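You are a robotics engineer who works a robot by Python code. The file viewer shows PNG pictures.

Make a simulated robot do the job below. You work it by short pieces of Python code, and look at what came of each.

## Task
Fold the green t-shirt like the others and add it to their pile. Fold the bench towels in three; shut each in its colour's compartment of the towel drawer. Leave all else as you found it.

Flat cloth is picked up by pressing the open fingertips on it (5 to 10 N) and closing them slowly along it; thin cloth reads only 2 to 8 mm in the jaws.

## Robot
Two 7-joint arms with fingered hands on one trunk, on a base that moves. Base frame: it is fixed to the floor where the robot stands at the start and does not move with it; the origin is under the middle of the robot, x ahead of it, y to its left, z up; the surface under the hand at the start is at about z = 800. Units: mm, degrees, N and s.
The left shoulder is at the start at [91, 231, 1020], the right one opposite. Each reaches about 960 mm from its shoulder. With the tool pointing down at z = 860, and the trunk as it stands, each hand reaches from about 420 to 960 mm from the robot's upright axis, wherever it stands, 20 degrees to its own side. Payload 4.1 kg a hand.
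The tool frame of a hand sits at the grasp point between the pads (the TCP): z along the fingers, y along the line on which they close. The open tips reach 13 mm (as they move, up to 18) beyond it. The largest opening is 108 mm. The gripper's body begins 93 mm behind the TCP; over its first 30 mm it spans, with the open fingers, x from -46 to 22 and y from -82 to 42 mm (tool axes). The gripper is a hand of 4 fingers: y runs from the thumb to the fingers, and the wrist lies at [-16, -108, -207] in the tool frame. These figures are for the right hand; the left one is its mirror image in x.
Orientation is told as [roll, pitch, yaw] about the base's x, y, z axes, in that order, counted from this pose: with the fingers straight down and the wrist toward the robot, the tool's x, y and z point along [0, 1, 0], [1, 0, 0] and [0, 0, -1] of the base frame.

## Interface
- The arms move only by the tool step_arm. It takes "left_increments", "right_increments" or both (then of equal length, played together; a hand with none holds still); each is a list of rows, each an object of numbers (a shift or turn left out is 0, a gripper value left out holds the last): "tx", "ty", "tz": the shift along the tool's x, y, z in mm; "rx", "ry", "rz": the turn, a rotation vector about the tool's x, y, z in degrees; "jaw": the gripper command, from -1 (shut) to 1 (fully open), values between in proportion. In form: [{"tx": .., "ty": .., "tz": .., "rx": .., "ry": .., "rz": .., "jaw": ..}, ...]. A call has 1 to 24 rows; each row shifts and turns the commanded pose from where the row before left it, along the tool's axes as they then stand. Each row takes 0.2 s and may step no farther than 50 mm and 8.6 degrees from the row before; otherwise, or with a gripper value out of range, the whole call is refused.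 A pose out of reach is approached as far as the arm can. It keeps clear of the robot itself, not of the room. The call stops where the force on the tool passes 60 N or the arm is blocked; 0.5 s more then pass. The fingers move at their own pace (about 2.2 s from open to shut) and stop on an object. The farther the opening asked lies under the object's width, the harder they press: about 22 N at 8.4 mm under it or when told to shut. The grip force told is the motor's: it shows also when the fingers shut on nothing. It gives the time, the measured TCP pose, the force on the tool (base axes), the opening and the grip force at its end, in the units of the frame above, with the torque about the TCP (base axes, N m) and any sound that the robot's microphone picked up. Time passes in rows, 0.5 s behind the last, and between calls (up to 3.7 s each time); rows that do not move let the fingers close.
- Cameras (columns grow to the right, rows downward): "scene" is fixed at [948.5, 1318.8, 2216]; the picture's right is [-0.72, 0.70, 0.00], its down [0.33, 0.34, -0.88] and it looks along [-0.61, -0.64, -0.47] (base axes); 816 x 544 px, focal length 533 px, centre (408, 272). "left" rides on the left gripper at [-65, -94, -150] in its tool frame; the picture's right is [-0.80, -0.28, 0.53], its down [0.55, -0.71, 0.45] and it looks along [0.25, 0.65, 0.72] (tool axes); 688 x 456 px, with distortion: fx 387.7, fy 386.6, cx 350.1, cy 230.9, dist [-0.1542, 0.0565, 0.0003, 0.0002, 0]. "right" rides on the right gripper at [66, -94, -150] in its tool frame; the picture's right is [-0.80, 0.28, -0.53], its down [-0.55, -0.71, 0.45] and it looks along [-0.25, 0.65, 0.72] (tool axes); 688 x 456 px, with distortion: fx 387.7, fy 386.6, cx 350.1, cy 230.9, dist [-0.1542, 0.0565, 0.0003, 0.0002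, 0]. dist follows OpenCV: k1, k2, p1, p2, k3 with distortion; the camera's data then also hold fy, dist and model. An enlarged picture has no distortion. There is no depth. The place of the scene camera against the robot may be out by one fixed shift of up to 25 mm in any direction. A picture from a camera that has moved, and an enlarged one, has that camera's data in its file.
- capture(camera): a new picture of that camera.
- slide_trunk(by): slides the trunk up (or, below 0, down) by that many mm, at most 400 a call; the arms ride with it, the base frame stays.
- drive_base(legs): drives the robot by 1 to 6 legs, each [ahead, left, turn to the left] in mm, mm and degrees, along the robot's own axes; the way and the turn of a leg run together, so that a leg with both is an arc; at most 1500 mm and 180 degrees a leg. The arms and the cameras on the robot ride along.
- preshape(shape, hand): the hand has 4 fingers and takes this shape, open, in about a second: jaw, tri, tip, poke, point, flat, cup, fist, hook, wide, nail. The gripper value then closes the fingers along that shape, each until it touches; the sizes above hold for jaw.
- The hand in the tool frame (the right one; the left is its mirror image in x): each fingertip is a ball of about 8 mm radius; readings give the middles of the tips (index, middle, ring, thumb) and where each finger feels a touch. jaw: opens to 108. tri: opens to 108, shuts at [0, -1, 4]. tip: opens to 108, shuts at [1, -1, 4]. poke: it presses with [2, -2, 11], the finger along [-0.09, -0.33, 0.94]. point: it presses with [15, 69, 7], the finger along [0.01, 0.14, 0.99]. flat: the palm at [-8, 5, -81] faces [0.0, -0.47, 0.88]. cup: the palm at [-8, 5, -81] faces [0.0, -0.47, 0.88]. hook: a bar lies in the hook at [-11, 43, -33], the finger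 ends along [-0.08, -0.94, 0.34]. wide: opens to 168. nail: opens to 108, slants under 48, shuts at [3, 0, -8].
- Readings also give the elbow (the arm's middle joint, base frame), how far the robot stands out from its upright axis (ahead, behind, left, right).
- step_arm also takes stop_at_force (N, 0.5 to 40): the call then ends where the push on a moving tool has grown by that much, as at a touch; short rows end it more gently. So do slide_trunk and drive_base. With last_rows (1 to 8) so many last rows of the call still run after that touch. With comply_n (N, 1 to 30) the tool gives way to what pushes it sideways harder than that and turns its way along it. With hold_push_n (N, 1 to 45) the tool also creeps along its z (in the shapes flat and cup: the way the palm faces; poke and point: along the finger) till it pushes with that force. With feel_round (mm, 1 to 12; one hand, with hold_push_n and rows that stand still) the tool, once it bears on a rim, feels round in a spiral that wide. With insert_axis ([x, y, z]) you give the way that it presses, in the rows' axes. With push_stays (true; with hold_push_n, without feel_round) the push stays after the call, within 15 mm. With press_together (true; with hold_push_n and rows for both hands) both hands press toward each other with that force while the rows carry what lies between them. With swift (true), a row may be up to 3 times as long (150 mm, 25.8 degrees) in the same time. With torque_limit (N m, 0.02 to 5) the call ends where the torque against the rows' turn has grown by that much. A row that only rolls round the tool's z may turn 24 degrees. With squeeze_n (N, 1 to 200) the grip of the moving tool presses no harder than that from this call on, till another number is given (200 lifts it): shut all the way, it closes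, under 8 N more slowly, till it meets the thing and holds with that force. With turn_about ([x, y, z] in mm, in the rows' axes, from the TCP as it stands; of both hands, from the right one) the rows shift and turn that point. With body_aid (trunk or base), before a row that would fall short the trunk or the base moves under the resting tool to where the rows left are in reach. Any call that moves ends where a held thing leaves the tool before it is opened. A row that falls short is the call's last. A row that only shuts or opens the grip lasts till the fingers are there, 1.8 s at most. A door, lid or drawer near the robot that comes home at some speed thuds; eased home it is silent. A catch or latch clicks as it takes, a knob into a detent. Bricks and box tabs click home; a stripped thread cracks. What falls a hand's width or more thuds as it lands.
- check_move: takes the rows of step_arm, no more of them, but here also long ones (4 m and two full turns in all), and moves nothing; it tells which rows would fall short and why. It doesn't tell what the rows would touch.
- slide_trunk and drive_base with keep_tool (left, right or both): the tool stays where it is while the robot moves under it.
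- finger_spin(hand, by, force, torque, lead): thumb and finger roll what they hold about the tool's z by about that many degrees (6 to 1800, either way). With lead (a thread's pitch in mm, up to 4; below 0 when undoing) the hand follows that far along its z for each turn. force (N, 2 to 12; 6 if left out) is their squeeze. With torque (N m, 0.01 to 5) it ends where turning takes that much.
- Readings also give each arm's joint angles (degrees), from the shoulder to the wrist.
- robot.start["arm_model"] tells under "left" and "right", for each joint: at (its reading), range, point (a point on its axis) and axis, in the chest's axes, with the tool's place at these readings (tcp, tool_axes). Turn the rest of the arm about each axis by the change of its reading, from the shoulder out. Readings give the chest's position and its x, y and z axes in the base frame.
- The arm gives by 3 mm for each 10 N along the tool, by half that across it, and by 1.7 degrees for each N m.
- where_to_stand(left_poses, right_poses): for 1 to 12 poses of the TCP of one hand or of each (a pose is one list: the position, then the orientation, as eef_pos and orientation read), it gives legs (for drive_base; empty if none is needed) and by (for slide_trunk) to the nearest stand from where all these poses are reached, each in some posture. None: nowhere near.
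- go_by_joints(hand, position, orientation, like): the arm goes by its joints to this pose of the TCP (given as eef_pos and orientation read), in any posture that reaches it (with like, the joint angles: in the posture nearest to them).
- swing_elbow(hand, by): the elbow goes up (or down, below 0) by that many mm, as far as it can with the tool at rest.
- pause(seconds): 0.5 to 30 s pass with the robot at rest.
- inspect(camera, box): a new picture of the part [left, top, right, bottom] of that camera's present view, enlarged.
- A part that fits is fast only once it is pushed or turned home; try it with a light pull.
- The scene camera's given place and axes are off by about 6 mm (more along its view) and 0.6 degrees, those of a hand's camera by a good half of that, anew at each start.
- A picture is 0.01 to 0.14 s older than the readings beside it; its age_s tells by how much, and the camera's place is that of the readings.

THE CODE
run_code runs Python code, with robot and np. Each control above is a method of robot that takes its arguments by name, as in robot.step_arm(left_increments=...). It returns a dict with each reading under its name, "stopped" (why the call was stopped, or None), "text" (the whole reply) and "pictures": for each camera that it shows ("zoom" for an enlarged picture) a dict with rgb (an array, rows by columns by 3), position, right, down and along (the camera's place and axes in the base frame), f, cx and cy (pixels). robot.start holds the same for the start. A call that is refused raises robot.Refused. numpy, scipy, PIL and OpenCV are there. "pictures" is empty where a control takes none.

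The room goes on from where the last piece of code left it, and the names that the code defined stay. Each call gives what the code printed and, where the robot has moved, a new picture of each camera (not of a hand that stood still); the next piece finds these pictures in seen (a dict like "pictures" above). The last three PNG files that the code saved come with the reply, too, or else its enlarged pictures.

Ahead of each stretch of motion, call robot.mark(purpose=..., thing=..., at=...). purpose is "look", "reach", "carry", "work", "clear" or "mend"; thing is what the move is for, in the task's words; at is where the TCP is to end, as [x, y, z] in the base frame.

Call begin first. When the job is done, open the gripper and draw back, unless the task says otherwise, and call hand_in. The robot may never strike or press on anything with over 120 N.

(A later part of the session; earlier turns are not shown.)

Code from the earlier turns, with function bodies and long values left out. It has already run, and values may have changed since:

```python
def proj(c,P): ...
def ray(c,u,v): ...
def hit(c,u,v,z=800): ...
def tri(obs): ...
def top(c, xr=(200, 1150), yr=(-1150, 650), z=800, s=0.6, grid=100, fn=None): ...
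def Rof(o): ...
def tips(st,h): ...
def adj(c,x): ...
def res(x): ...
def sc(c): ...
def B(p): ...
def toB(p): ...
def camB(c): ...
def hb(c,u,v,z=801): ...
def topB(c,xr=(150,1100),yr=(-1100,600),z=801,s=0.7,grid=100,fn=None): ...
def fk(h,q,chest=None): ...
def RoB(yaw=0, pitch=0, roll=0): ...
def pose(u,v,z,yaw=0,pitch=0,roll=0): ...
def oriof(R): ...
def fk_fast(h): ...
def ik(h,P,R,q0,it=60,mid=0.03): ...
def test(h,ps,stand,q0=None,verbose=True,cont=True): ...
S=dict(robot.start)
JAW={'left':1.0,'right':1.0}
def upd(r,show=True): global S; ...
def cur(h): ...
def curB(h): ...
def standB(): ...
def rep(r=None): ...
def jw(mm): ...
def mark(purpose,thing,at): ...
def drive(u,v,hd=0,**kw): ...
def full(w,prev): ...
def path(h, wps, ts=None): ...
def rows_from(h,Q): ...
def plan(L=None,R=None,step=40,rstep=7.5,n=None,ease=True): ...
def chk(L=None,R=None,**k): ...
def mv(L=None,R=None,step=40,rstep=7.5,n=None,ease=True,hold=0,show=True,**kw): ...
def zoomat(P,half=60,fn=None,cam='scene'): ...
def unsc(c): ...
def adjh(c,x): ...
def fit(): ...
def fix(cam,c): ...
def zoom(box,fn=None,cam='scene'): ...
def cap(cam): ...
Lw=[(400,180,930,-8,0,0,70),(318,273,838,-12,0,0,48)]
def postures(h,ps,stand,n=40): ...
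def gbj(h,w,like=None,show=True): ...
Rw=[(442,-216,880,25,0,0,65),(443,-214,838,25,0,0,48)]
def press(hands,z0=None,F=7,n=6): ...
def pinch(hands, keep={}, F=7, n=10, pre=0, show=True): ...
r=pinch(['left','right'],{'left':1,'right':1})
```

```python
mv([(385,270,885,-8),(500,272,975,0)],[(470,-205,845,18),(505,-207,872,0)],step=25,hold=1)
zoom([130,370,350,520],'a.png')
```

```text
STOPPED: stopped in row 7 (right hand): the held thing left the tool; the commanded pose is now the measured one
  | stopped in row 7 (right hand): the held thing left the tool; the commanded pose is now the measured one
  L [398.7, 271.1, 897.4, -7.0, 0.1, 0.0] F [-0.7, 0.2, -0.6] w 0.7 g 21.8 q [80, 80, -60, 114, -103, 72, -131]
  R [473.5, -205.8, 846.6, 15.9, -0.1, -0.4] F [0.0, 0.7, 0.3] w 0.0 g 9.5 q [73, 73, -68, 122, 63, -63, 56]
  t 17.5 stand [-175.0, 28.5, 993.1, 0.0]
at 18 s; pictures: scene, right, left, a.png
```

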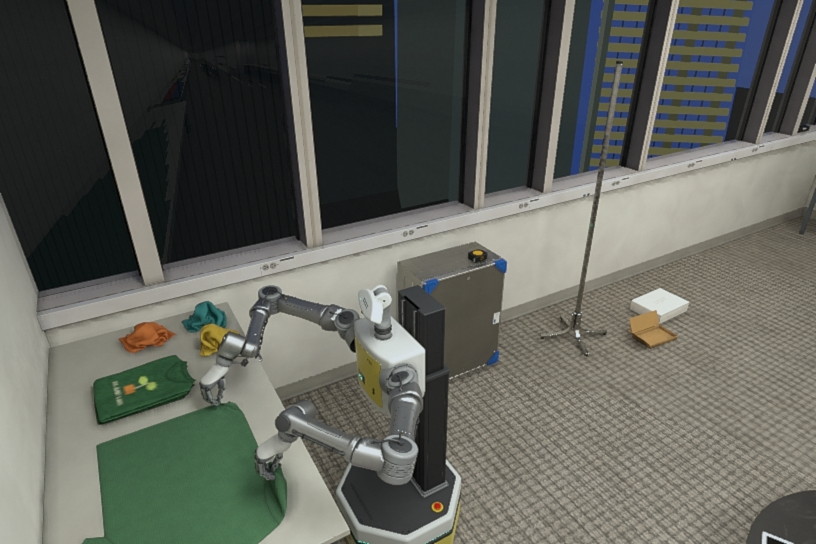

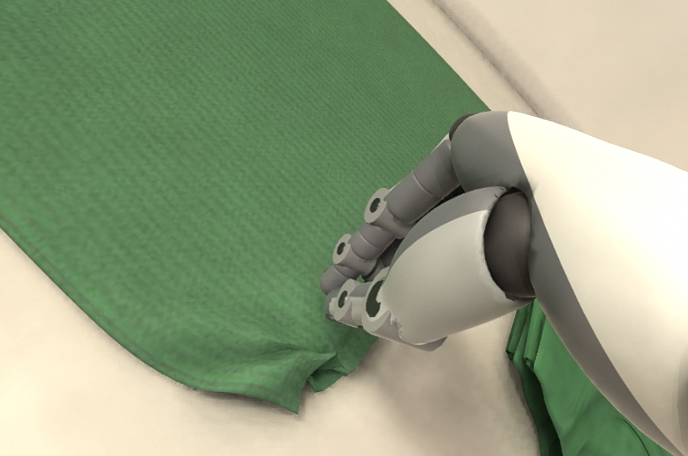

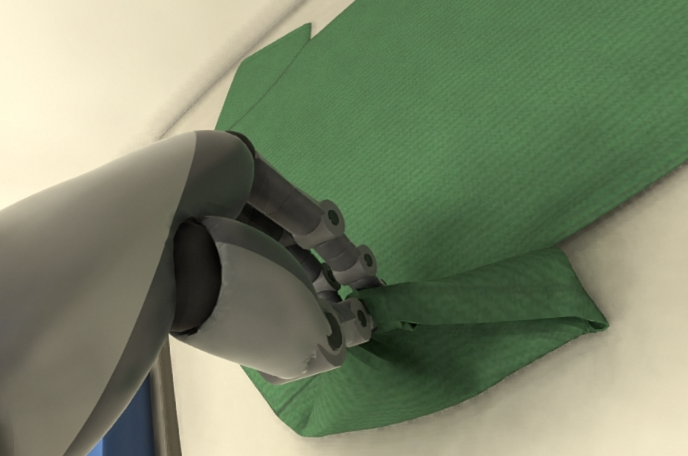

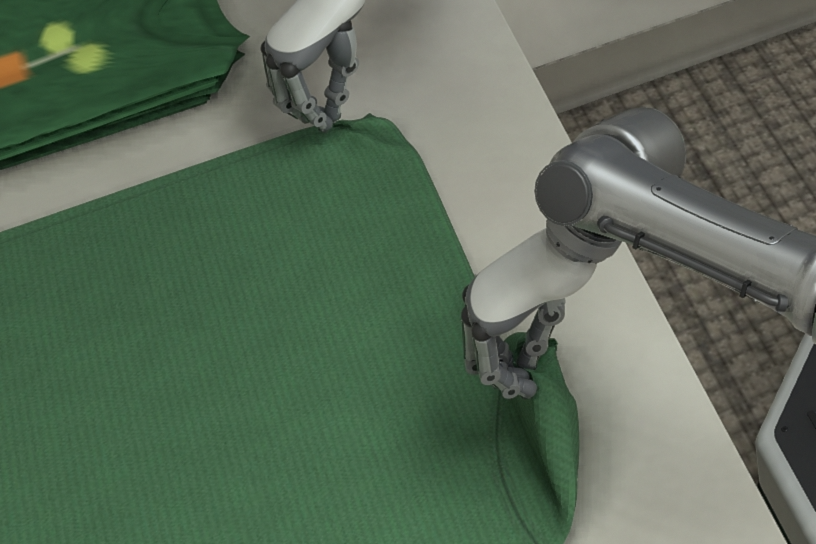

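```python
print(S['left_fingertips'],S['right_fingertips'])
c=zoom([170,300,410,456],'a.png','right')
c2=zoomat((450,-220,805),35,'b.png')
c3=zoom([60,370,350,544]);topB(c3,xr=(250,1000),yr=(-350,500),z=804,s=1.1,grid=50,fn='c.png')
```

```text
[[-7.9, 10.8, 4.5], [10.2, 7.0, 2.6], [26.5, 2.8, 0.0], [-2.3, -1.3, -0.2]] [[9.4, 8.0, 4.8], [-10.5, 4.2, 3.9], [-28.2, 4.3, 0.2], [1.8, -5.2, 3.0]]
at 20 s; pictures: a.png, b.png, c.png
```

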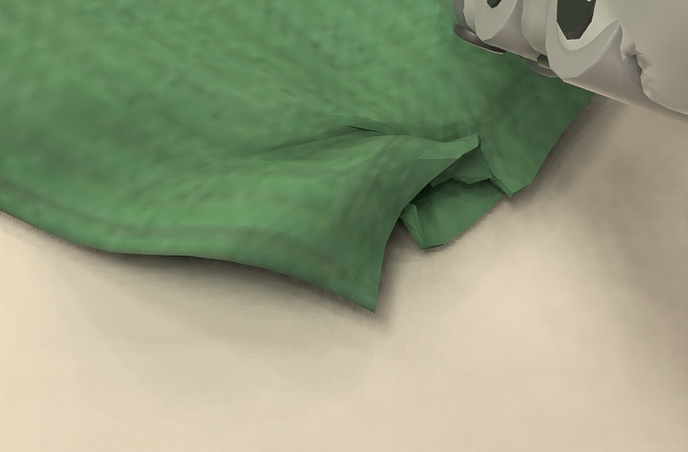

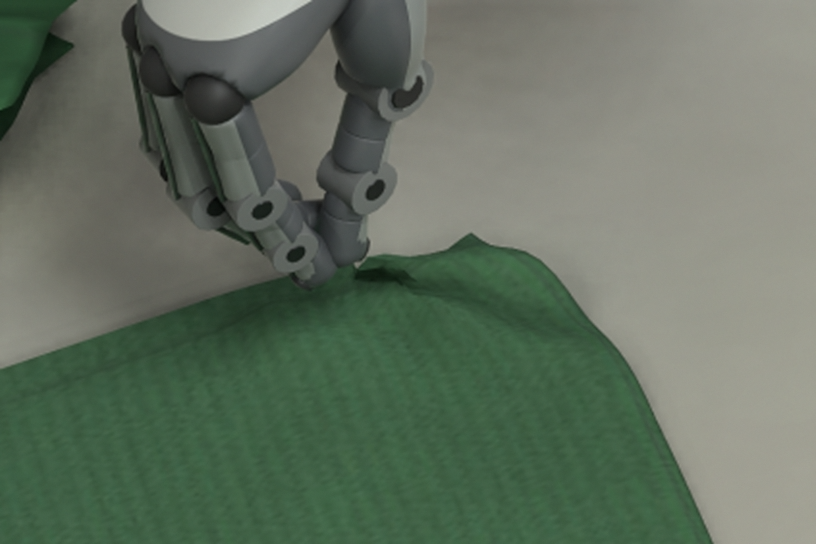

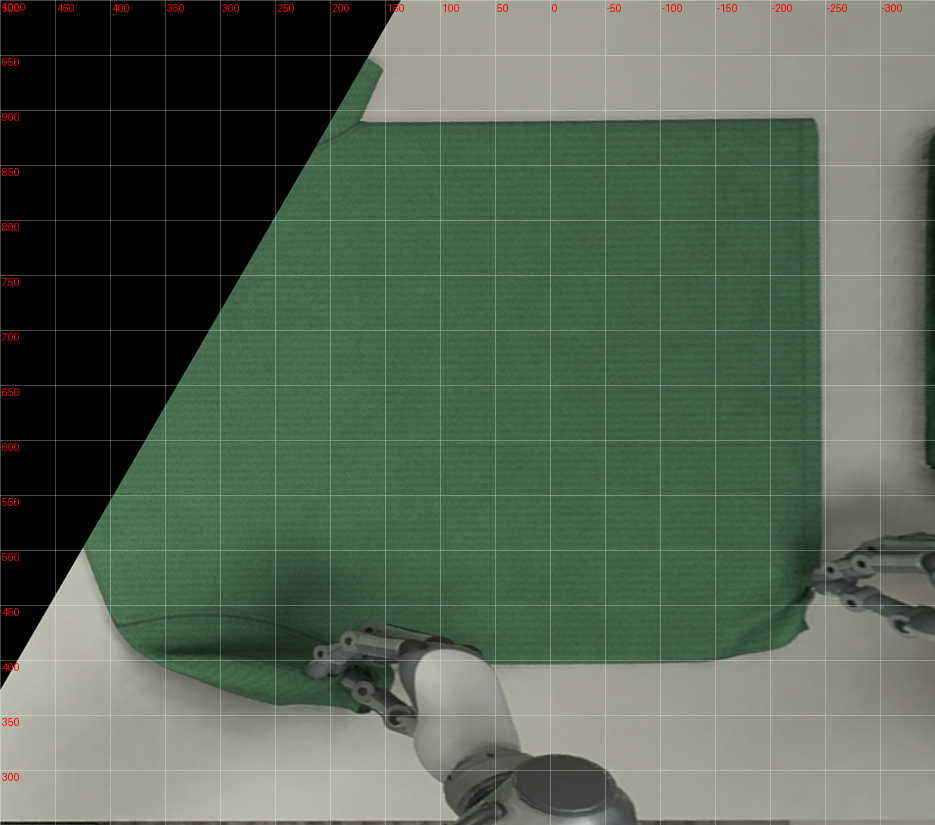

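```python
def shape(h,s):
    r=upd(robot.preshape(shape=s,hand=h),show=False);JAW[h]=1.0;print(h,s,S[h+'_fingertips'],S[h+'_width']);return r
mark('mend','green t-shirt',(420,-180,815))
shape('right','tip')
chk(R=[(440,-190,850,50,0,0,80),(421,-180,828,88,0,0,64),(505,-160,890),(590,-160,830)])
mv(R=[(440,-190,848,50,0,0,80),(421,-180,828,88,0,0,64)],hold=1)
print(S['right_fingertips']);print(toB(tips(S,'right').T).T.round())
```

```text
right tip [[1.7, 59.0, 4.1], [-10.3, -4.7, -49.8], [-27.3, -10.2, -56.6], [-6.4, -51.1, 5.2]] 104.1
19 rows: every row is in reach
right fingertips at the last pose, as now bent (base frame): [[549.0, -240.0, 827.0], [542.0, -305.0, 881.0], [557.0, -314.0, 888.0], [526.0, -349.0, 827.0]]
  L [398.8, 270.3, 896.6, -7.1, 0.4, 0.0] F [-0.3, 0.3, 0.1] w 0.4 g 21.6 q [80, 79, -60, 114, -103, 72, -131]
  R [421.0, -181.6, 827.6, 88.1, -0.1, -0.1] F [0.3, 0.4, 0.8] w 67.6 g 0.0 q [71, 70, -58, 108, 117, -65, -39]
  t 23.7 stand [-175.0, 28.5, 994.1, 0.0]
[[0.5, 40.1, 5.8], [-8.9, -4.1, -51.5], [-26.4, -7.3, -59.3], [-4.2, -40.1, 2.9]]
[[ 422. -141.  822.]
 [ 430. -186.  879.]
 [ 447. -190.  887.]
 [ 424. -222.  825.]]
at 24 s; pictures: scene, right
```

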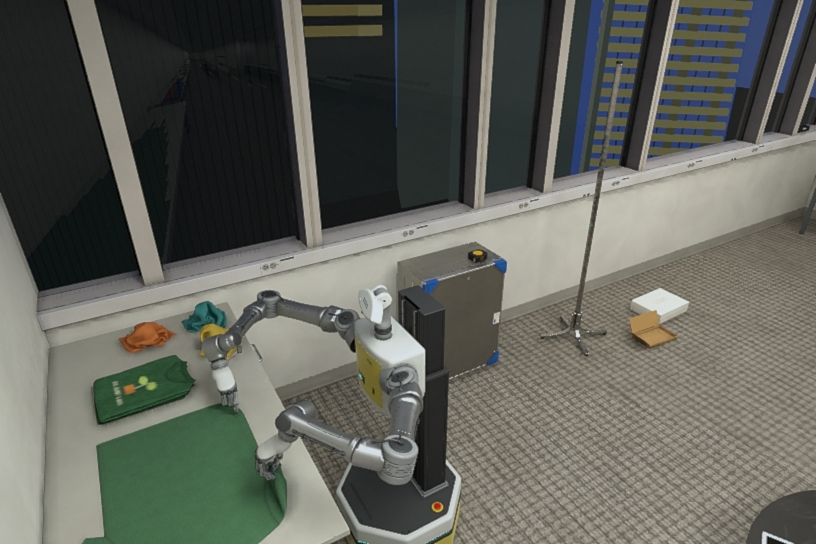

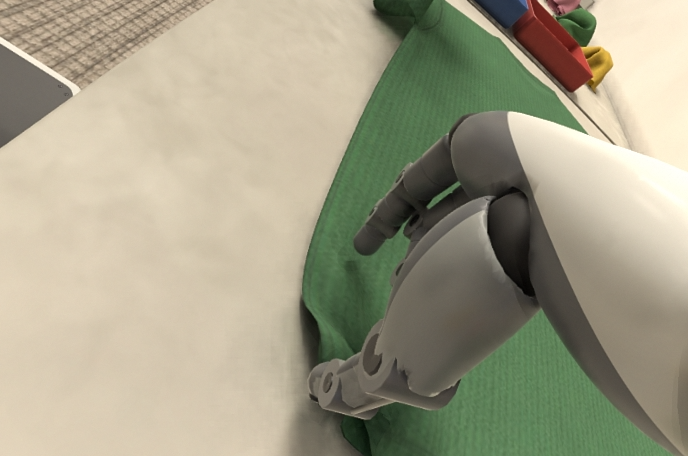

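```python
N1=zoom([430,0,688,170],'a.png','right')
c2=zoomat((430,-190,805),35,'b.png')
for uv in [(575,90),(598,70),(575,30)]: print(hb(fix('right',seen['right']),*uv,800).round())
```

```text
[816. 582. 800.]
[1045. 1021.  800.]
[ 993. 1275.  800.]
at 24 s; pictures: a.png, b.png
```

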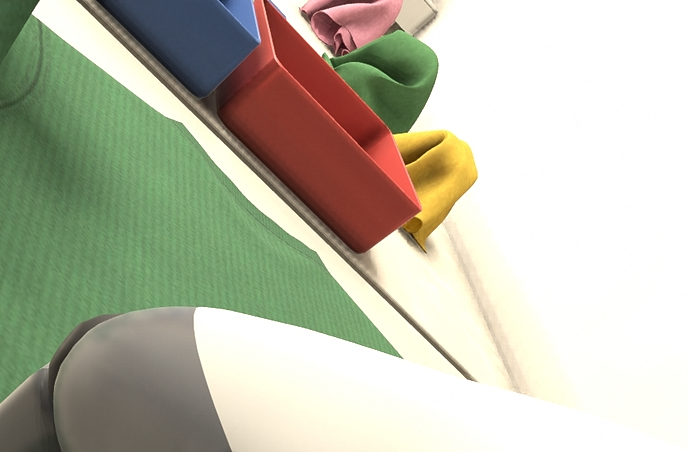

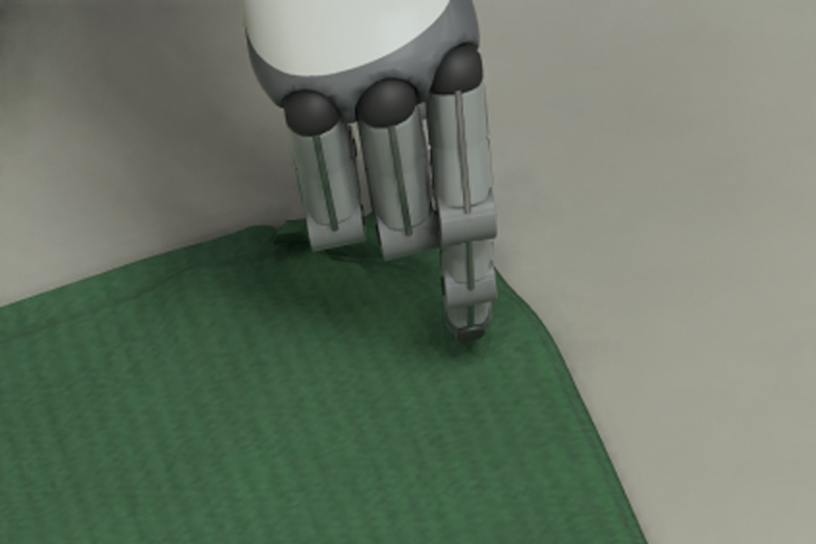

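```python
mv(R=[(422,-168,818,92,-2,0)],n=3,show=False)
r=pinch(['right'],{'right':1},pre=6,n=12)
print(S['right_fingertips'])
zoom([230,210,470,400],'a.png','right');zoomat((430,-150,815),35,'b.png')
```

```text
| right_touch: [-, -, -, [5.3, -12.7, 11.7]]
  L [398.4, 270.6, 896.9, -7.1, 0.3, -0.1] F [1.3, 0.1, -0.3] w 0.4 g 22.4 q [80, 79, -60, 114, -103, 72, -131]
  R [421.2, -139.8, 812.9, 92.2, -1.9, -0.2] F [0.2, -1.2, 9.0] w 8.7 g 21.7 q [70, 65, -58, 108, 115, -64, -40]
  t 29.3 stand [-175.0, 28.5, 992.5, 0.0]
[[1.8, 5.6, 2.4], [-9.2, -2.0, -63.8], [-26.5, -5.0, -71.6], [0.8, -10.0, 1.6]]
at 29 s; pictures: scene, right, a.png, b.png
```

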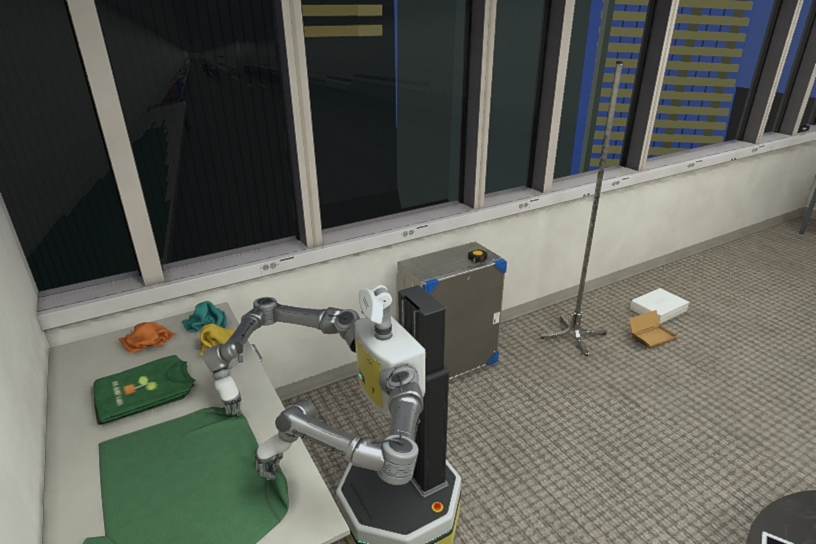

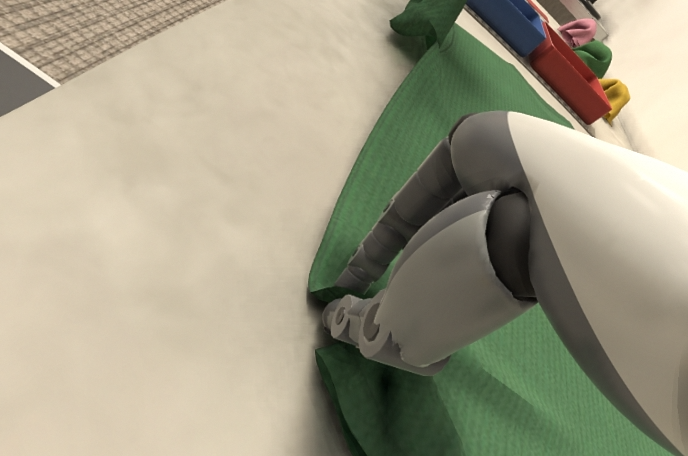

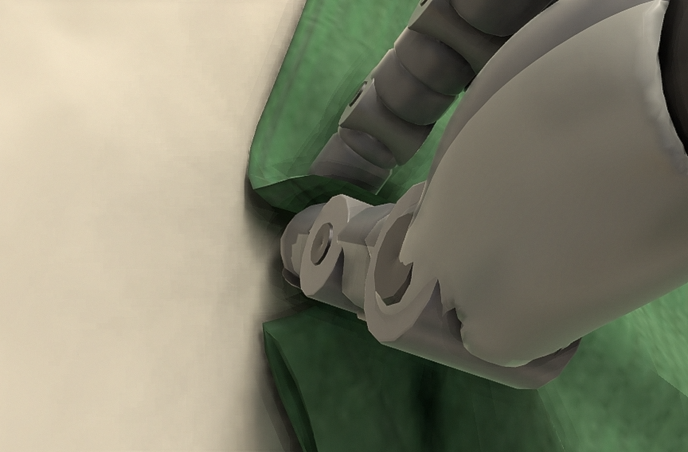

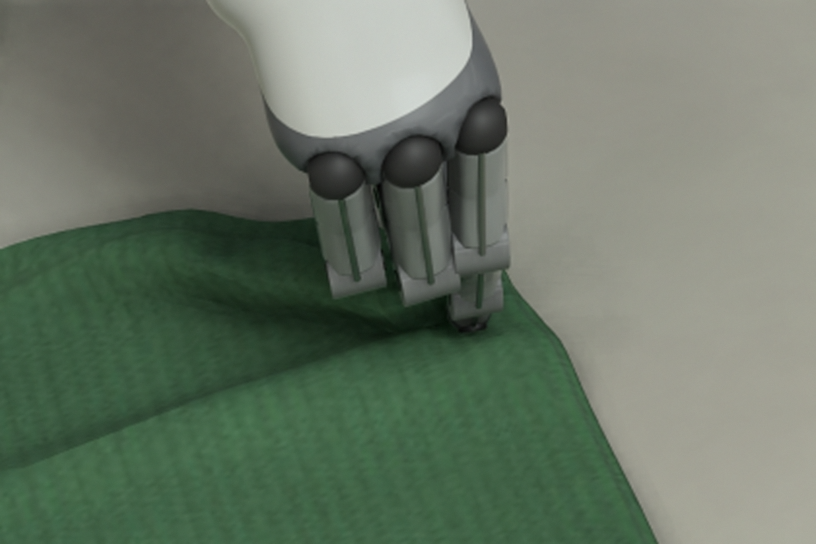

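```python
mark('work','green t-shirt',(500,272,975))
mv([(440,271,935,-4),(500,272,972,0)],[(445,-142,855,90,0),(502,-145,885,90,0)],step=18,hold=1)
print(S['right_fingertips'])
c3=zoom([90,370,350,544],'a.png')
```

```text
L [501.4, 272.5, 970.8, -0.0, 0.2, -0.0] F [-0.8, 0.3, -0.9] w 0.4 g 22.2 q [88, 69, -60, 90, -102, 80, -138]
  R [500.3, -144.8, 880.5, 89.8, -0.1, -0.1] F [0.5, -0.9, 0.2] w 6.4 g 22.4 q [80, 57, -58, 87, 118, -75, -43]
  t 31.8 stand [-175.0, 28.5, 993.0, 0.0]
[[1.2, 5.9, 3.1], [-9.2, -2.0, -63.8], [-26.5, -5.0, -71.6], [0.8, -10.0, 1.6]]
at 32 s; pictures: scene, right, left, a.png
```

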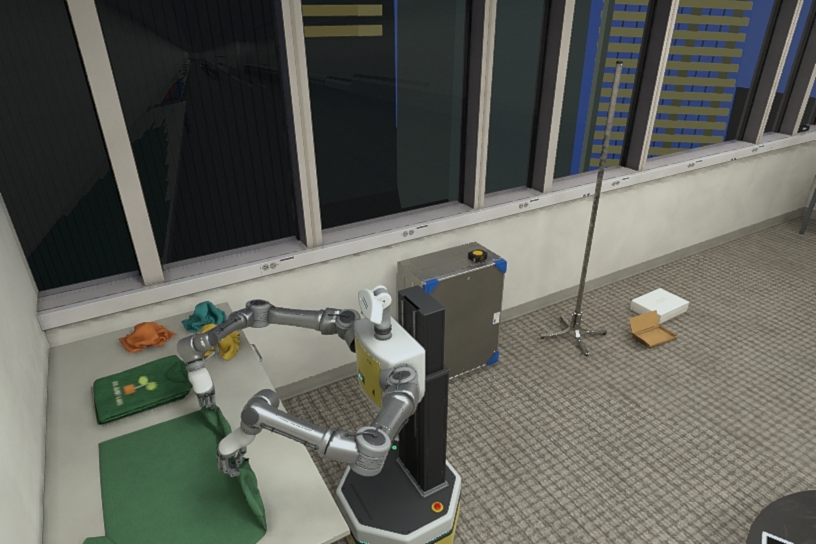

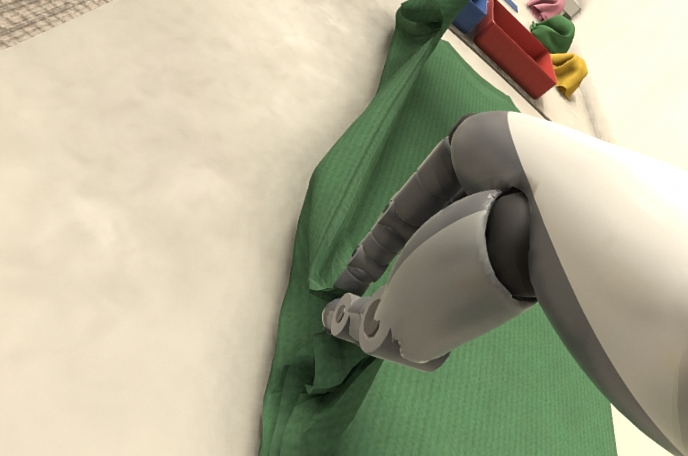

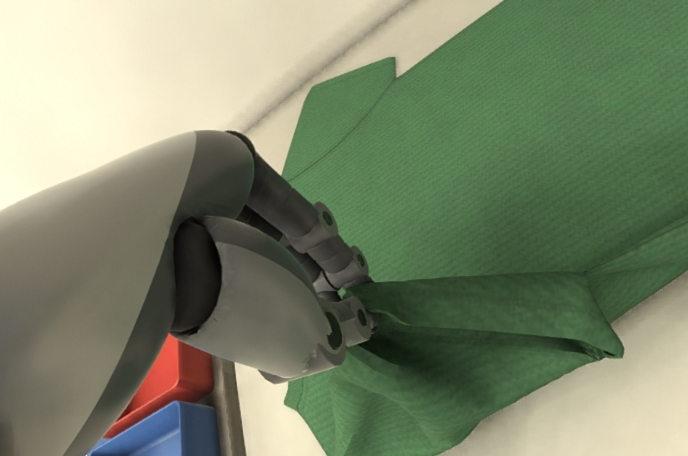

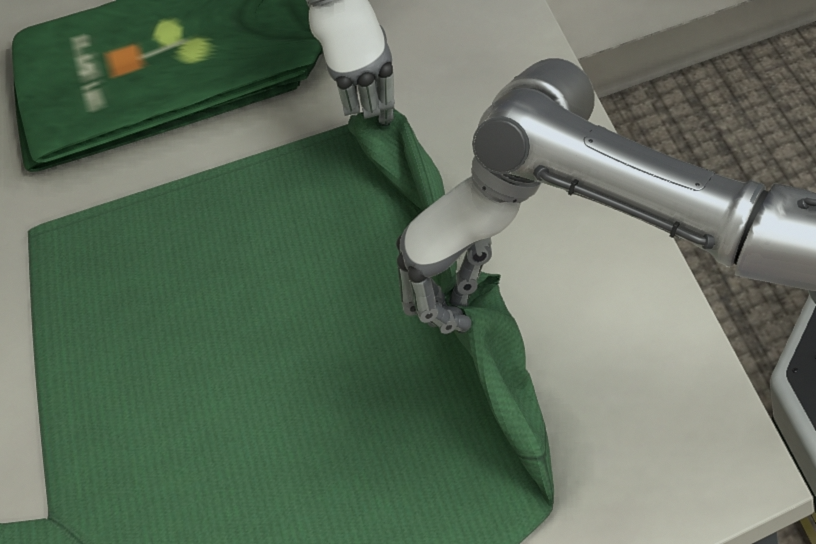

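```python
print([hb(c3,*uv,804).round().tolist() for uv in [(29,231),(48,518),(552,505),(443,200)]])
Lw=[(600,273,915,5,8),(672,274,838,10,16)];Rw=[(545,-144,865,90,0,15),(578,-143,830,90,0,30)]
r=chk(Lw,Rw)
mv(Lw,Rw,step=20,hold=1)
c3=zoom([90,370,350,544],'a.png');topB(c3,xr=(350,1000),yr=(-350,500),z=808,s=1.1,grid=50,fn='b.png')
```

```text
[[884.0, -245.0, 804.0], [887.0, 170.0, 804.0], [471.0, 396.0, 804.0], [465.0, -55.0, 804.0]]
7 rows: right hand would fall short: row 5, 6, 7 (row 5: the arm is stretched; short by 10.0 mm and 3.0 degrees; no clear posture reaches the last pose from here; it does with the base 200.0 mm ahead and 0.0 to the left; with body_aid the robot looks for a place from which the rows are in reach)
left fingertips at the last pose, as now bent (base frame): [[726.0, 97.0, 830.0], [724.0, 115.0, 833.0], [721.0, 132.0, 837.0], [716.0, 103.0, 837.0]]
right fingertips at the last pose, as now bent (base frame): [[526.0, -270.0, 828.0], [566.0, -288.0, 880.0], [584.0, -296.0, 877.0], [524.0, -286.0, 828.0]]
  | right hand out of reach, approached as far as the arm can: row 9 (row 9: the arm is stretched; short by 6.0 mm and 2.0 degrees)
  L [628.4, 274.5, 886.5, 7.3, 11.2, 0.3] F [-0.4, -0.2, 0.4] w 0.4 g 21.6 q [88, 47, -65, 49, -103, 78, -153]
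  R [560.2, -142.8, 857.4, 90.1, 0.0, 18.9] F [0.2, -0.6, 0.6] w 6.2 g 22.2 q [90, 29, -56, 26, 118, -104, -61]
  t 36.9 stand [-175.0, 28.5, 992.2, 0.0]
at 37 s; pictures: scene, right, left, a.png, b.png
```

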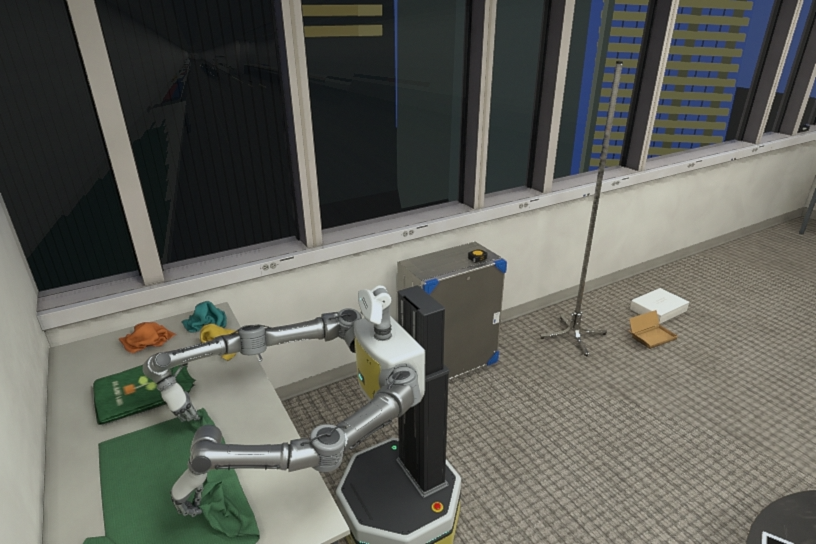

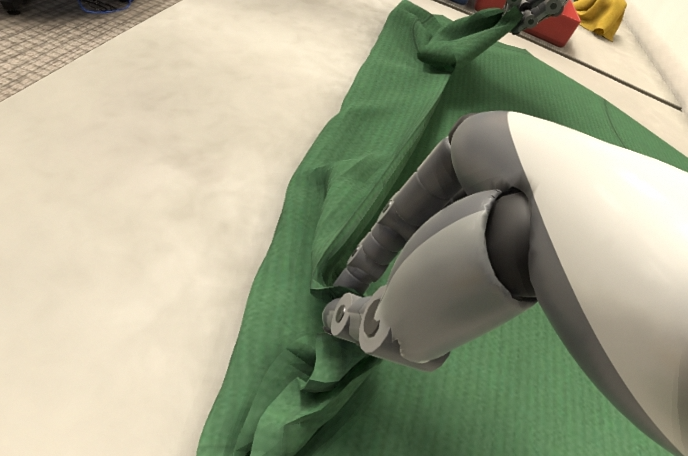

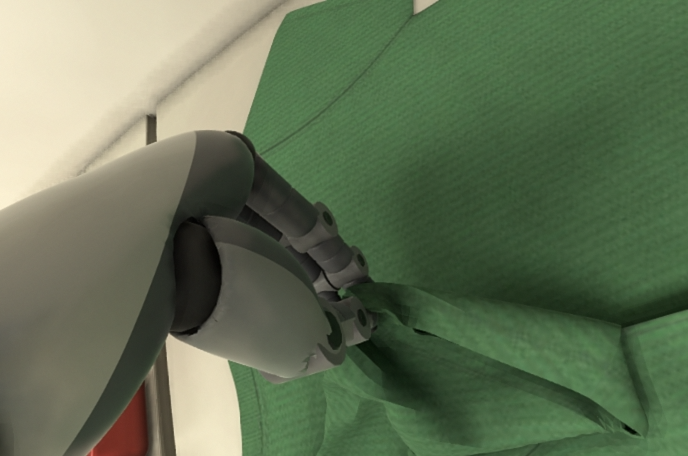

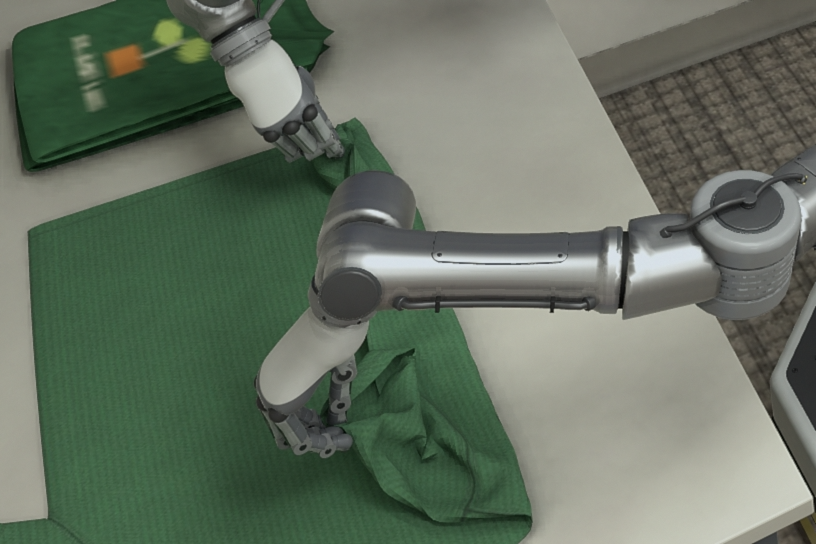

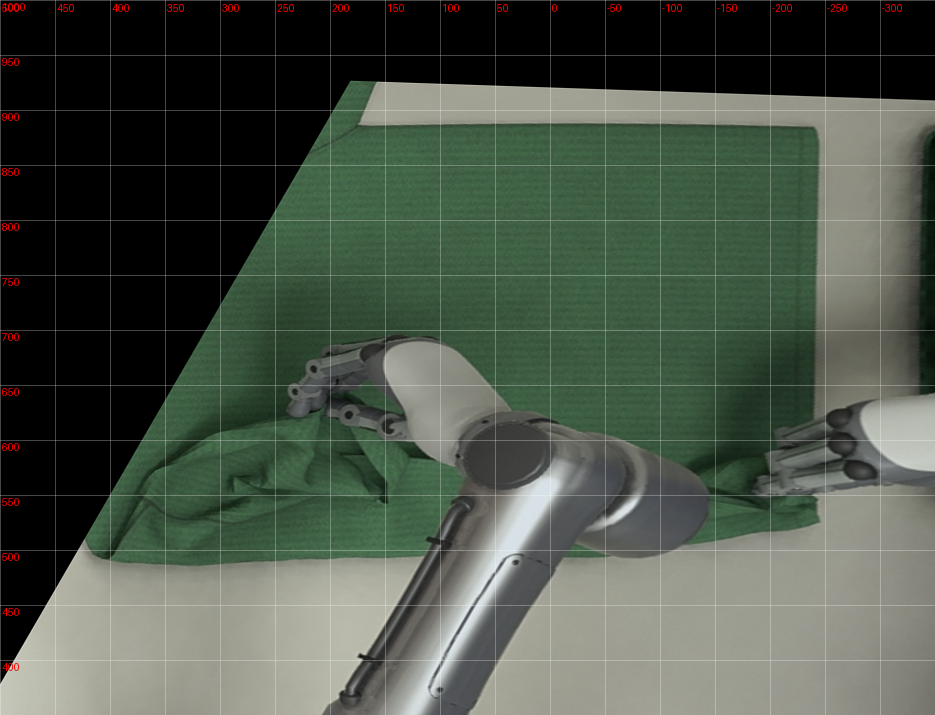

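```python
def ok(L=None,R=None,**k):
    Qs,rs=plan(L,R,**k);n=len(next(iter(rs.values())))
    if n>24: rs={h:rows_from(h,Q[np.linspace(0,n-1,24).round().astype(int)]) for h,Q in Qs.items()}
    r=robot.check_move(**{h+'_increments':x for h,x in rs.items()})
    good=r['text'].startswith('every row is in reach')
    if not good: print('CHECK:',[l for l in r['text'].split('\n') if 'fingertips at' not in l])
    return good
def go(L=None,R=None,**k):
    pk={a:k[a] for a in('step','rstep','n','ease') if a in k}
    if not ok(L,R,**pk): raise RuntimeError('not in reach, nothing moved')
    return mv(L,R,**k)
drive(-20,30,0,keep_tool='both')
go([(665,272,865,8,16),(692,270,838,10,20)],[(564,-148,842,90,0,26),(566,-155,826,90,0,32)],step=15,hold=1)
c3=zoom([90,370,350,544],'a.png');topB(c3,xr=(350,1000),yr=(-350,500),z=808,s=1.1,grid=50,fn='b.png')
```

```text
L [627.1, 274.5, 887.3, 7.3, 11.2, 0.3] F [0.9, 0.7, 0.2] w 0.4 g 21.3 q [84, 66, -64, 91, -101, 83, -130]
  R [551.9, -143.3, 857.6, 89.9, 0.1, 19.2] F [0.9, 0.0, -0.3] w 6.1 g 22.1 q [77, 61, -59, 95, 130, -80, -33]
  t 42.0 stand [-25.8, 30.1, 992.3, -0.1]
  L [691.0, 269.1, 837.9, 10.0, 19.7, 0.5] F [-0.9, -0.0, -0.6] w 0.4 g 22.0 q [83, 55, -67, 68, -99, 84, -139]
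  R [566.3, -154.3, 825.9, 90.2, 0.2, 31.9] F [0.0, 0.8, 1.5] w 6.1 g 22.2 q [75, 54, -60, 80, 134, -91, -36]
  t 44.1 stand [-25.8, 30.1, 992.3, -0.1]
at 44 s; pictures: scene, right, left, a.png, b.png
```

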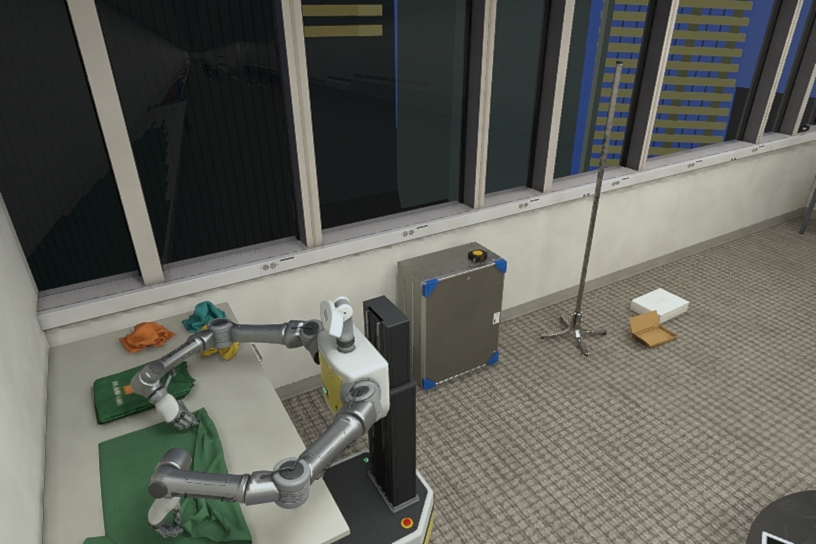

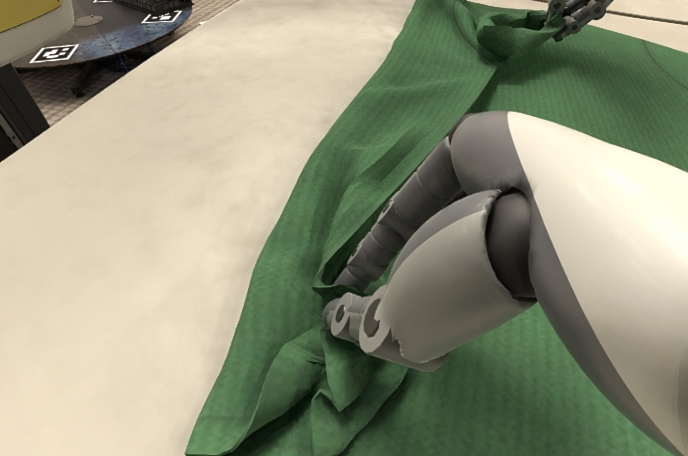

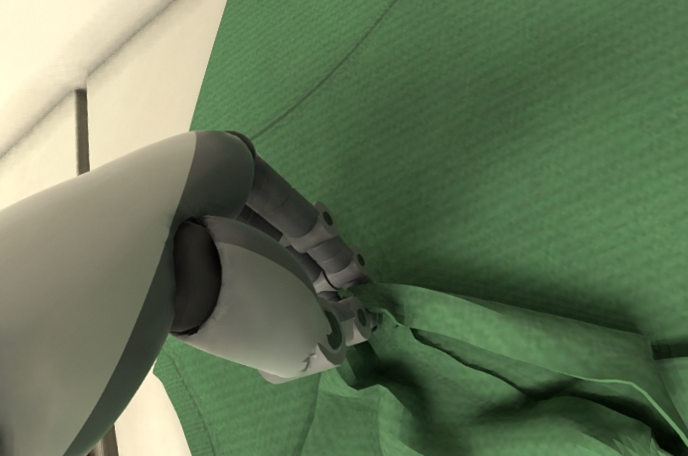

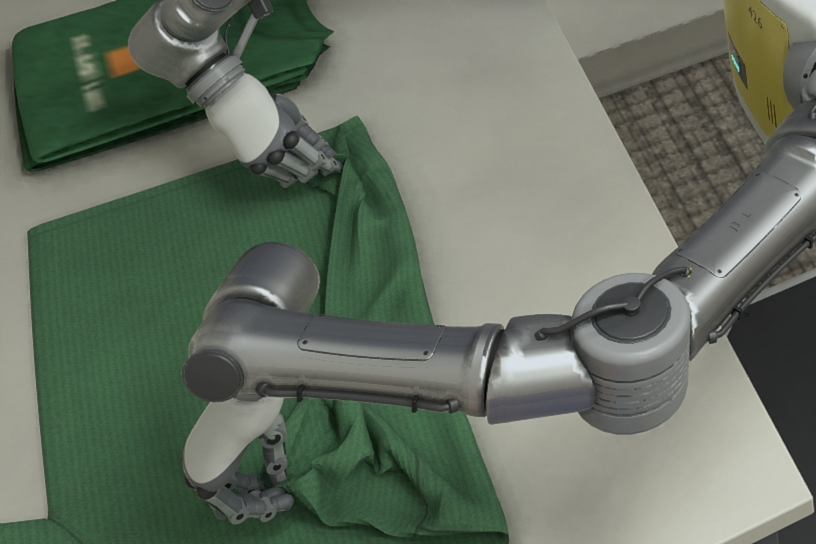

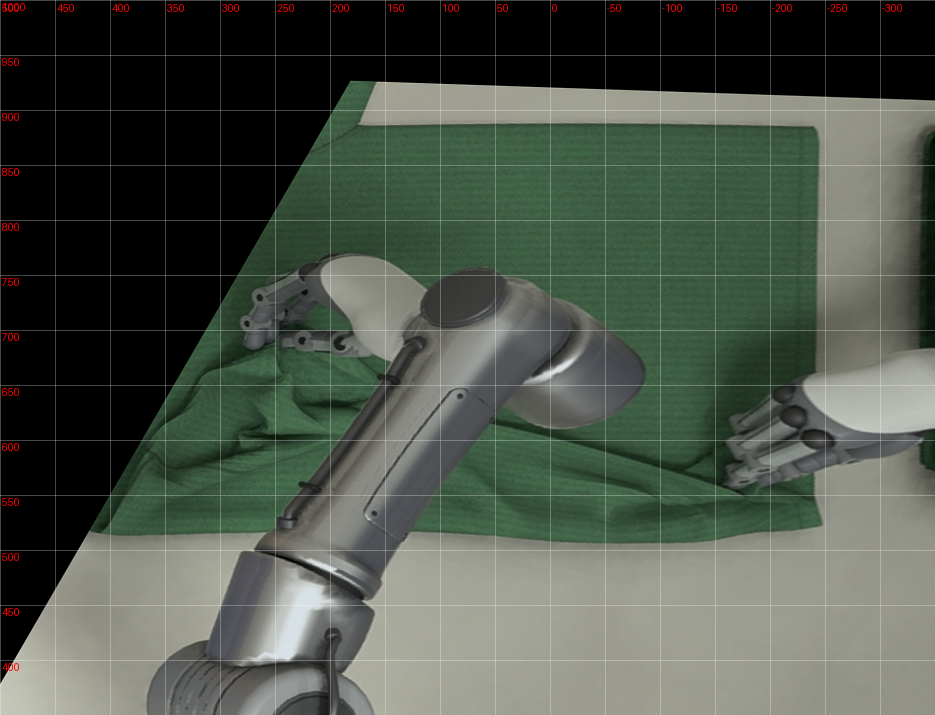

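```python
mark('clear','green t-shirt',(780,270,930))
go([(697,270,836,10,20,0,22),(712,270,842,10,18,0,45),(740,270,880,8,10,0,55),(790,280,960,0,0,0,60)],
   [(567,-155,826,90,0,32,22),(572,-160,830,90,0,32,50),(610,-175,870,90,0,20,64),(700,-200,940,80,0,0,64)],step=30,hold=1)
c3=zoom([90,370,350,544],'a.png');topB(c3,xr=(350,1000),yr=(-350,500),z=808,s=1.1,grid=50,fn='b.png');zoomat((560,-170,810),45,'c.png')
```

```text
L [790.9, 281.0, 959.9, 0.0, 0.3, -0.5] F [-0.1, 0.6, 0.3] w 56.4 g 0.2 q [90, 53, -62, 55, -103, 72, -158]
  R [702.7, -200.8, 942.2, 80.0, -0.3, 0.3] F [0.2, -0.0, 0.2] w 62.2 g 0.0 q [85, 57, -56, 72, 118, -82, -43]
  t 47.7 stand [-25.8, 30.1, 990.8, -0.1]
at 48 s; pictures: scene, right, left, a.png, b.png, c.png
```

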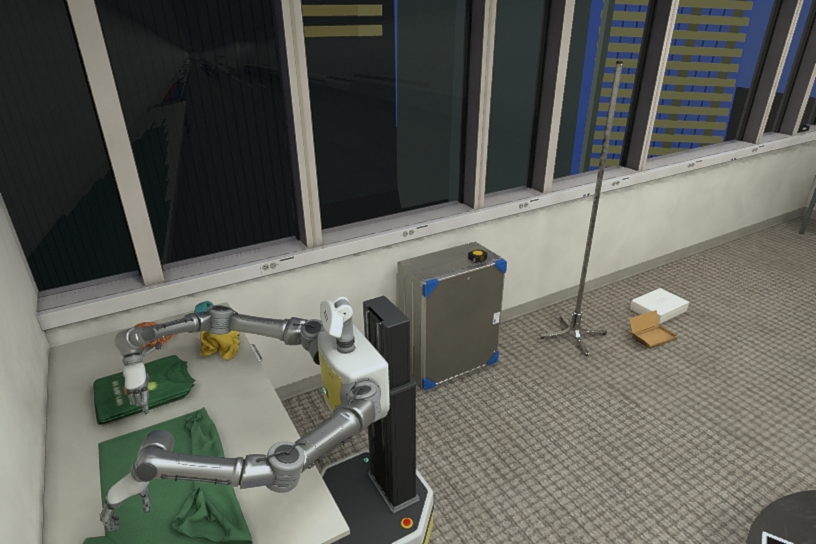

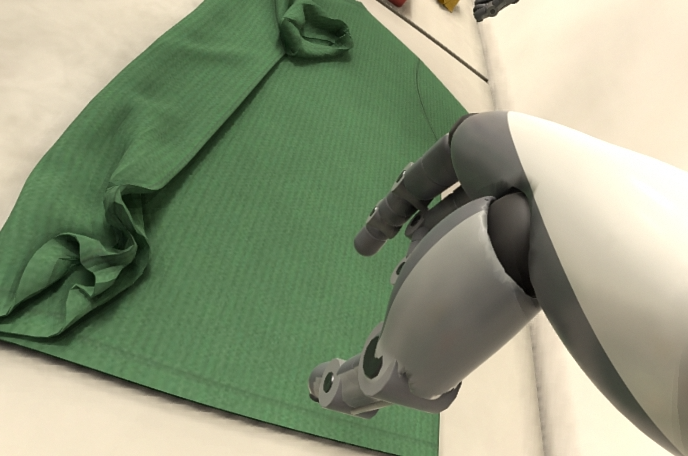

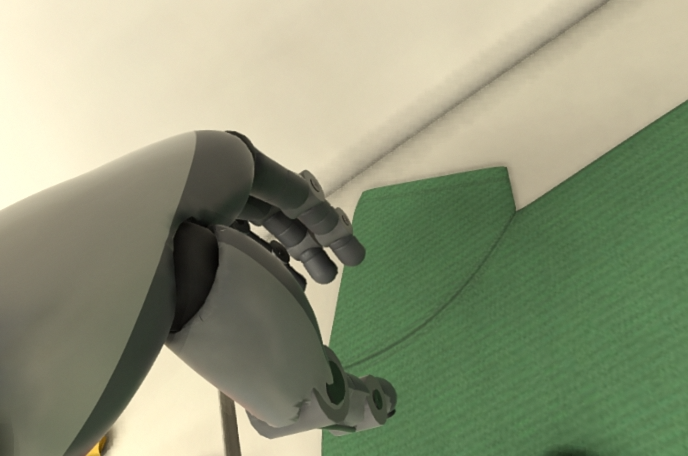

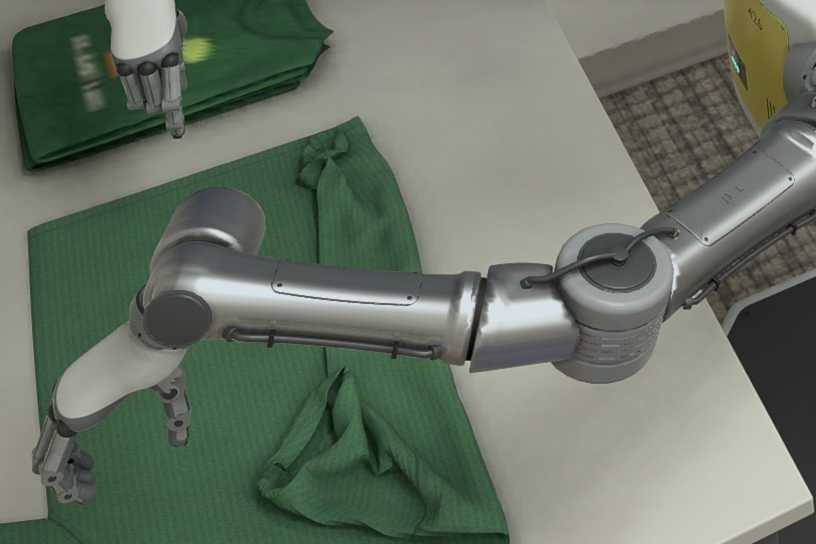

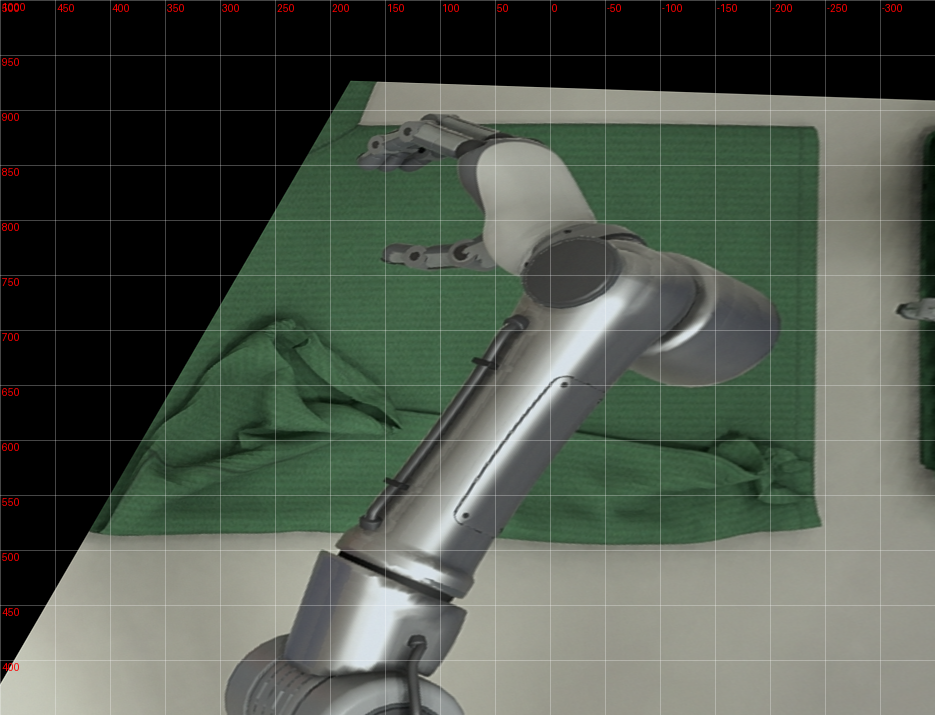

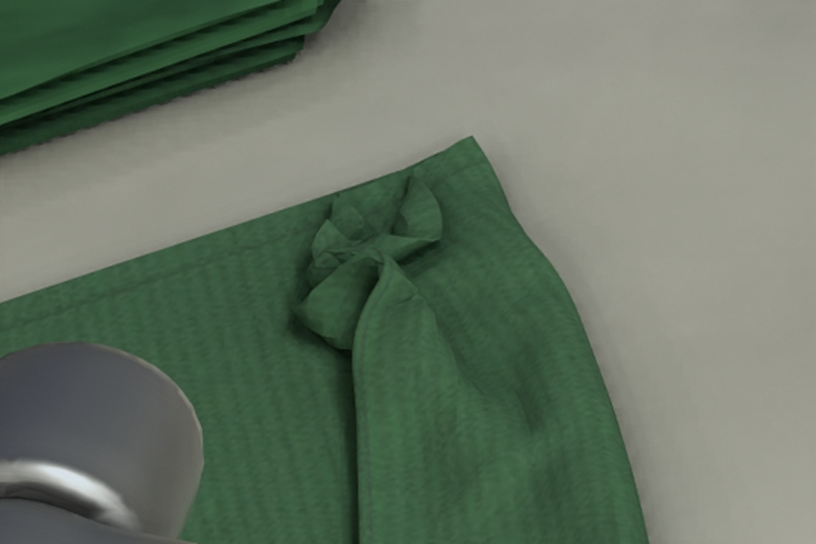

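```python
Q1=zoom([0,160,240,360],'a.png','right')
Q2=zoomat((570,-190,815),24,'b.png')
cl=cap('left');topB(cl,xr=(700,1100),yr=(50,550),z=804,s=1.8,grid=50,fn='c.png')
print([hb(cl,*uv,804).round().tolist() for uv in [(364,191),(507,167),(516,211)]])
```

```text
[[1014.0, 286.0, 804.0], [929.0, 151.0, 804.0], [884.0, 171.0, 804.0]]
at 48 s; pictures: a.png, b.png, c.png
```

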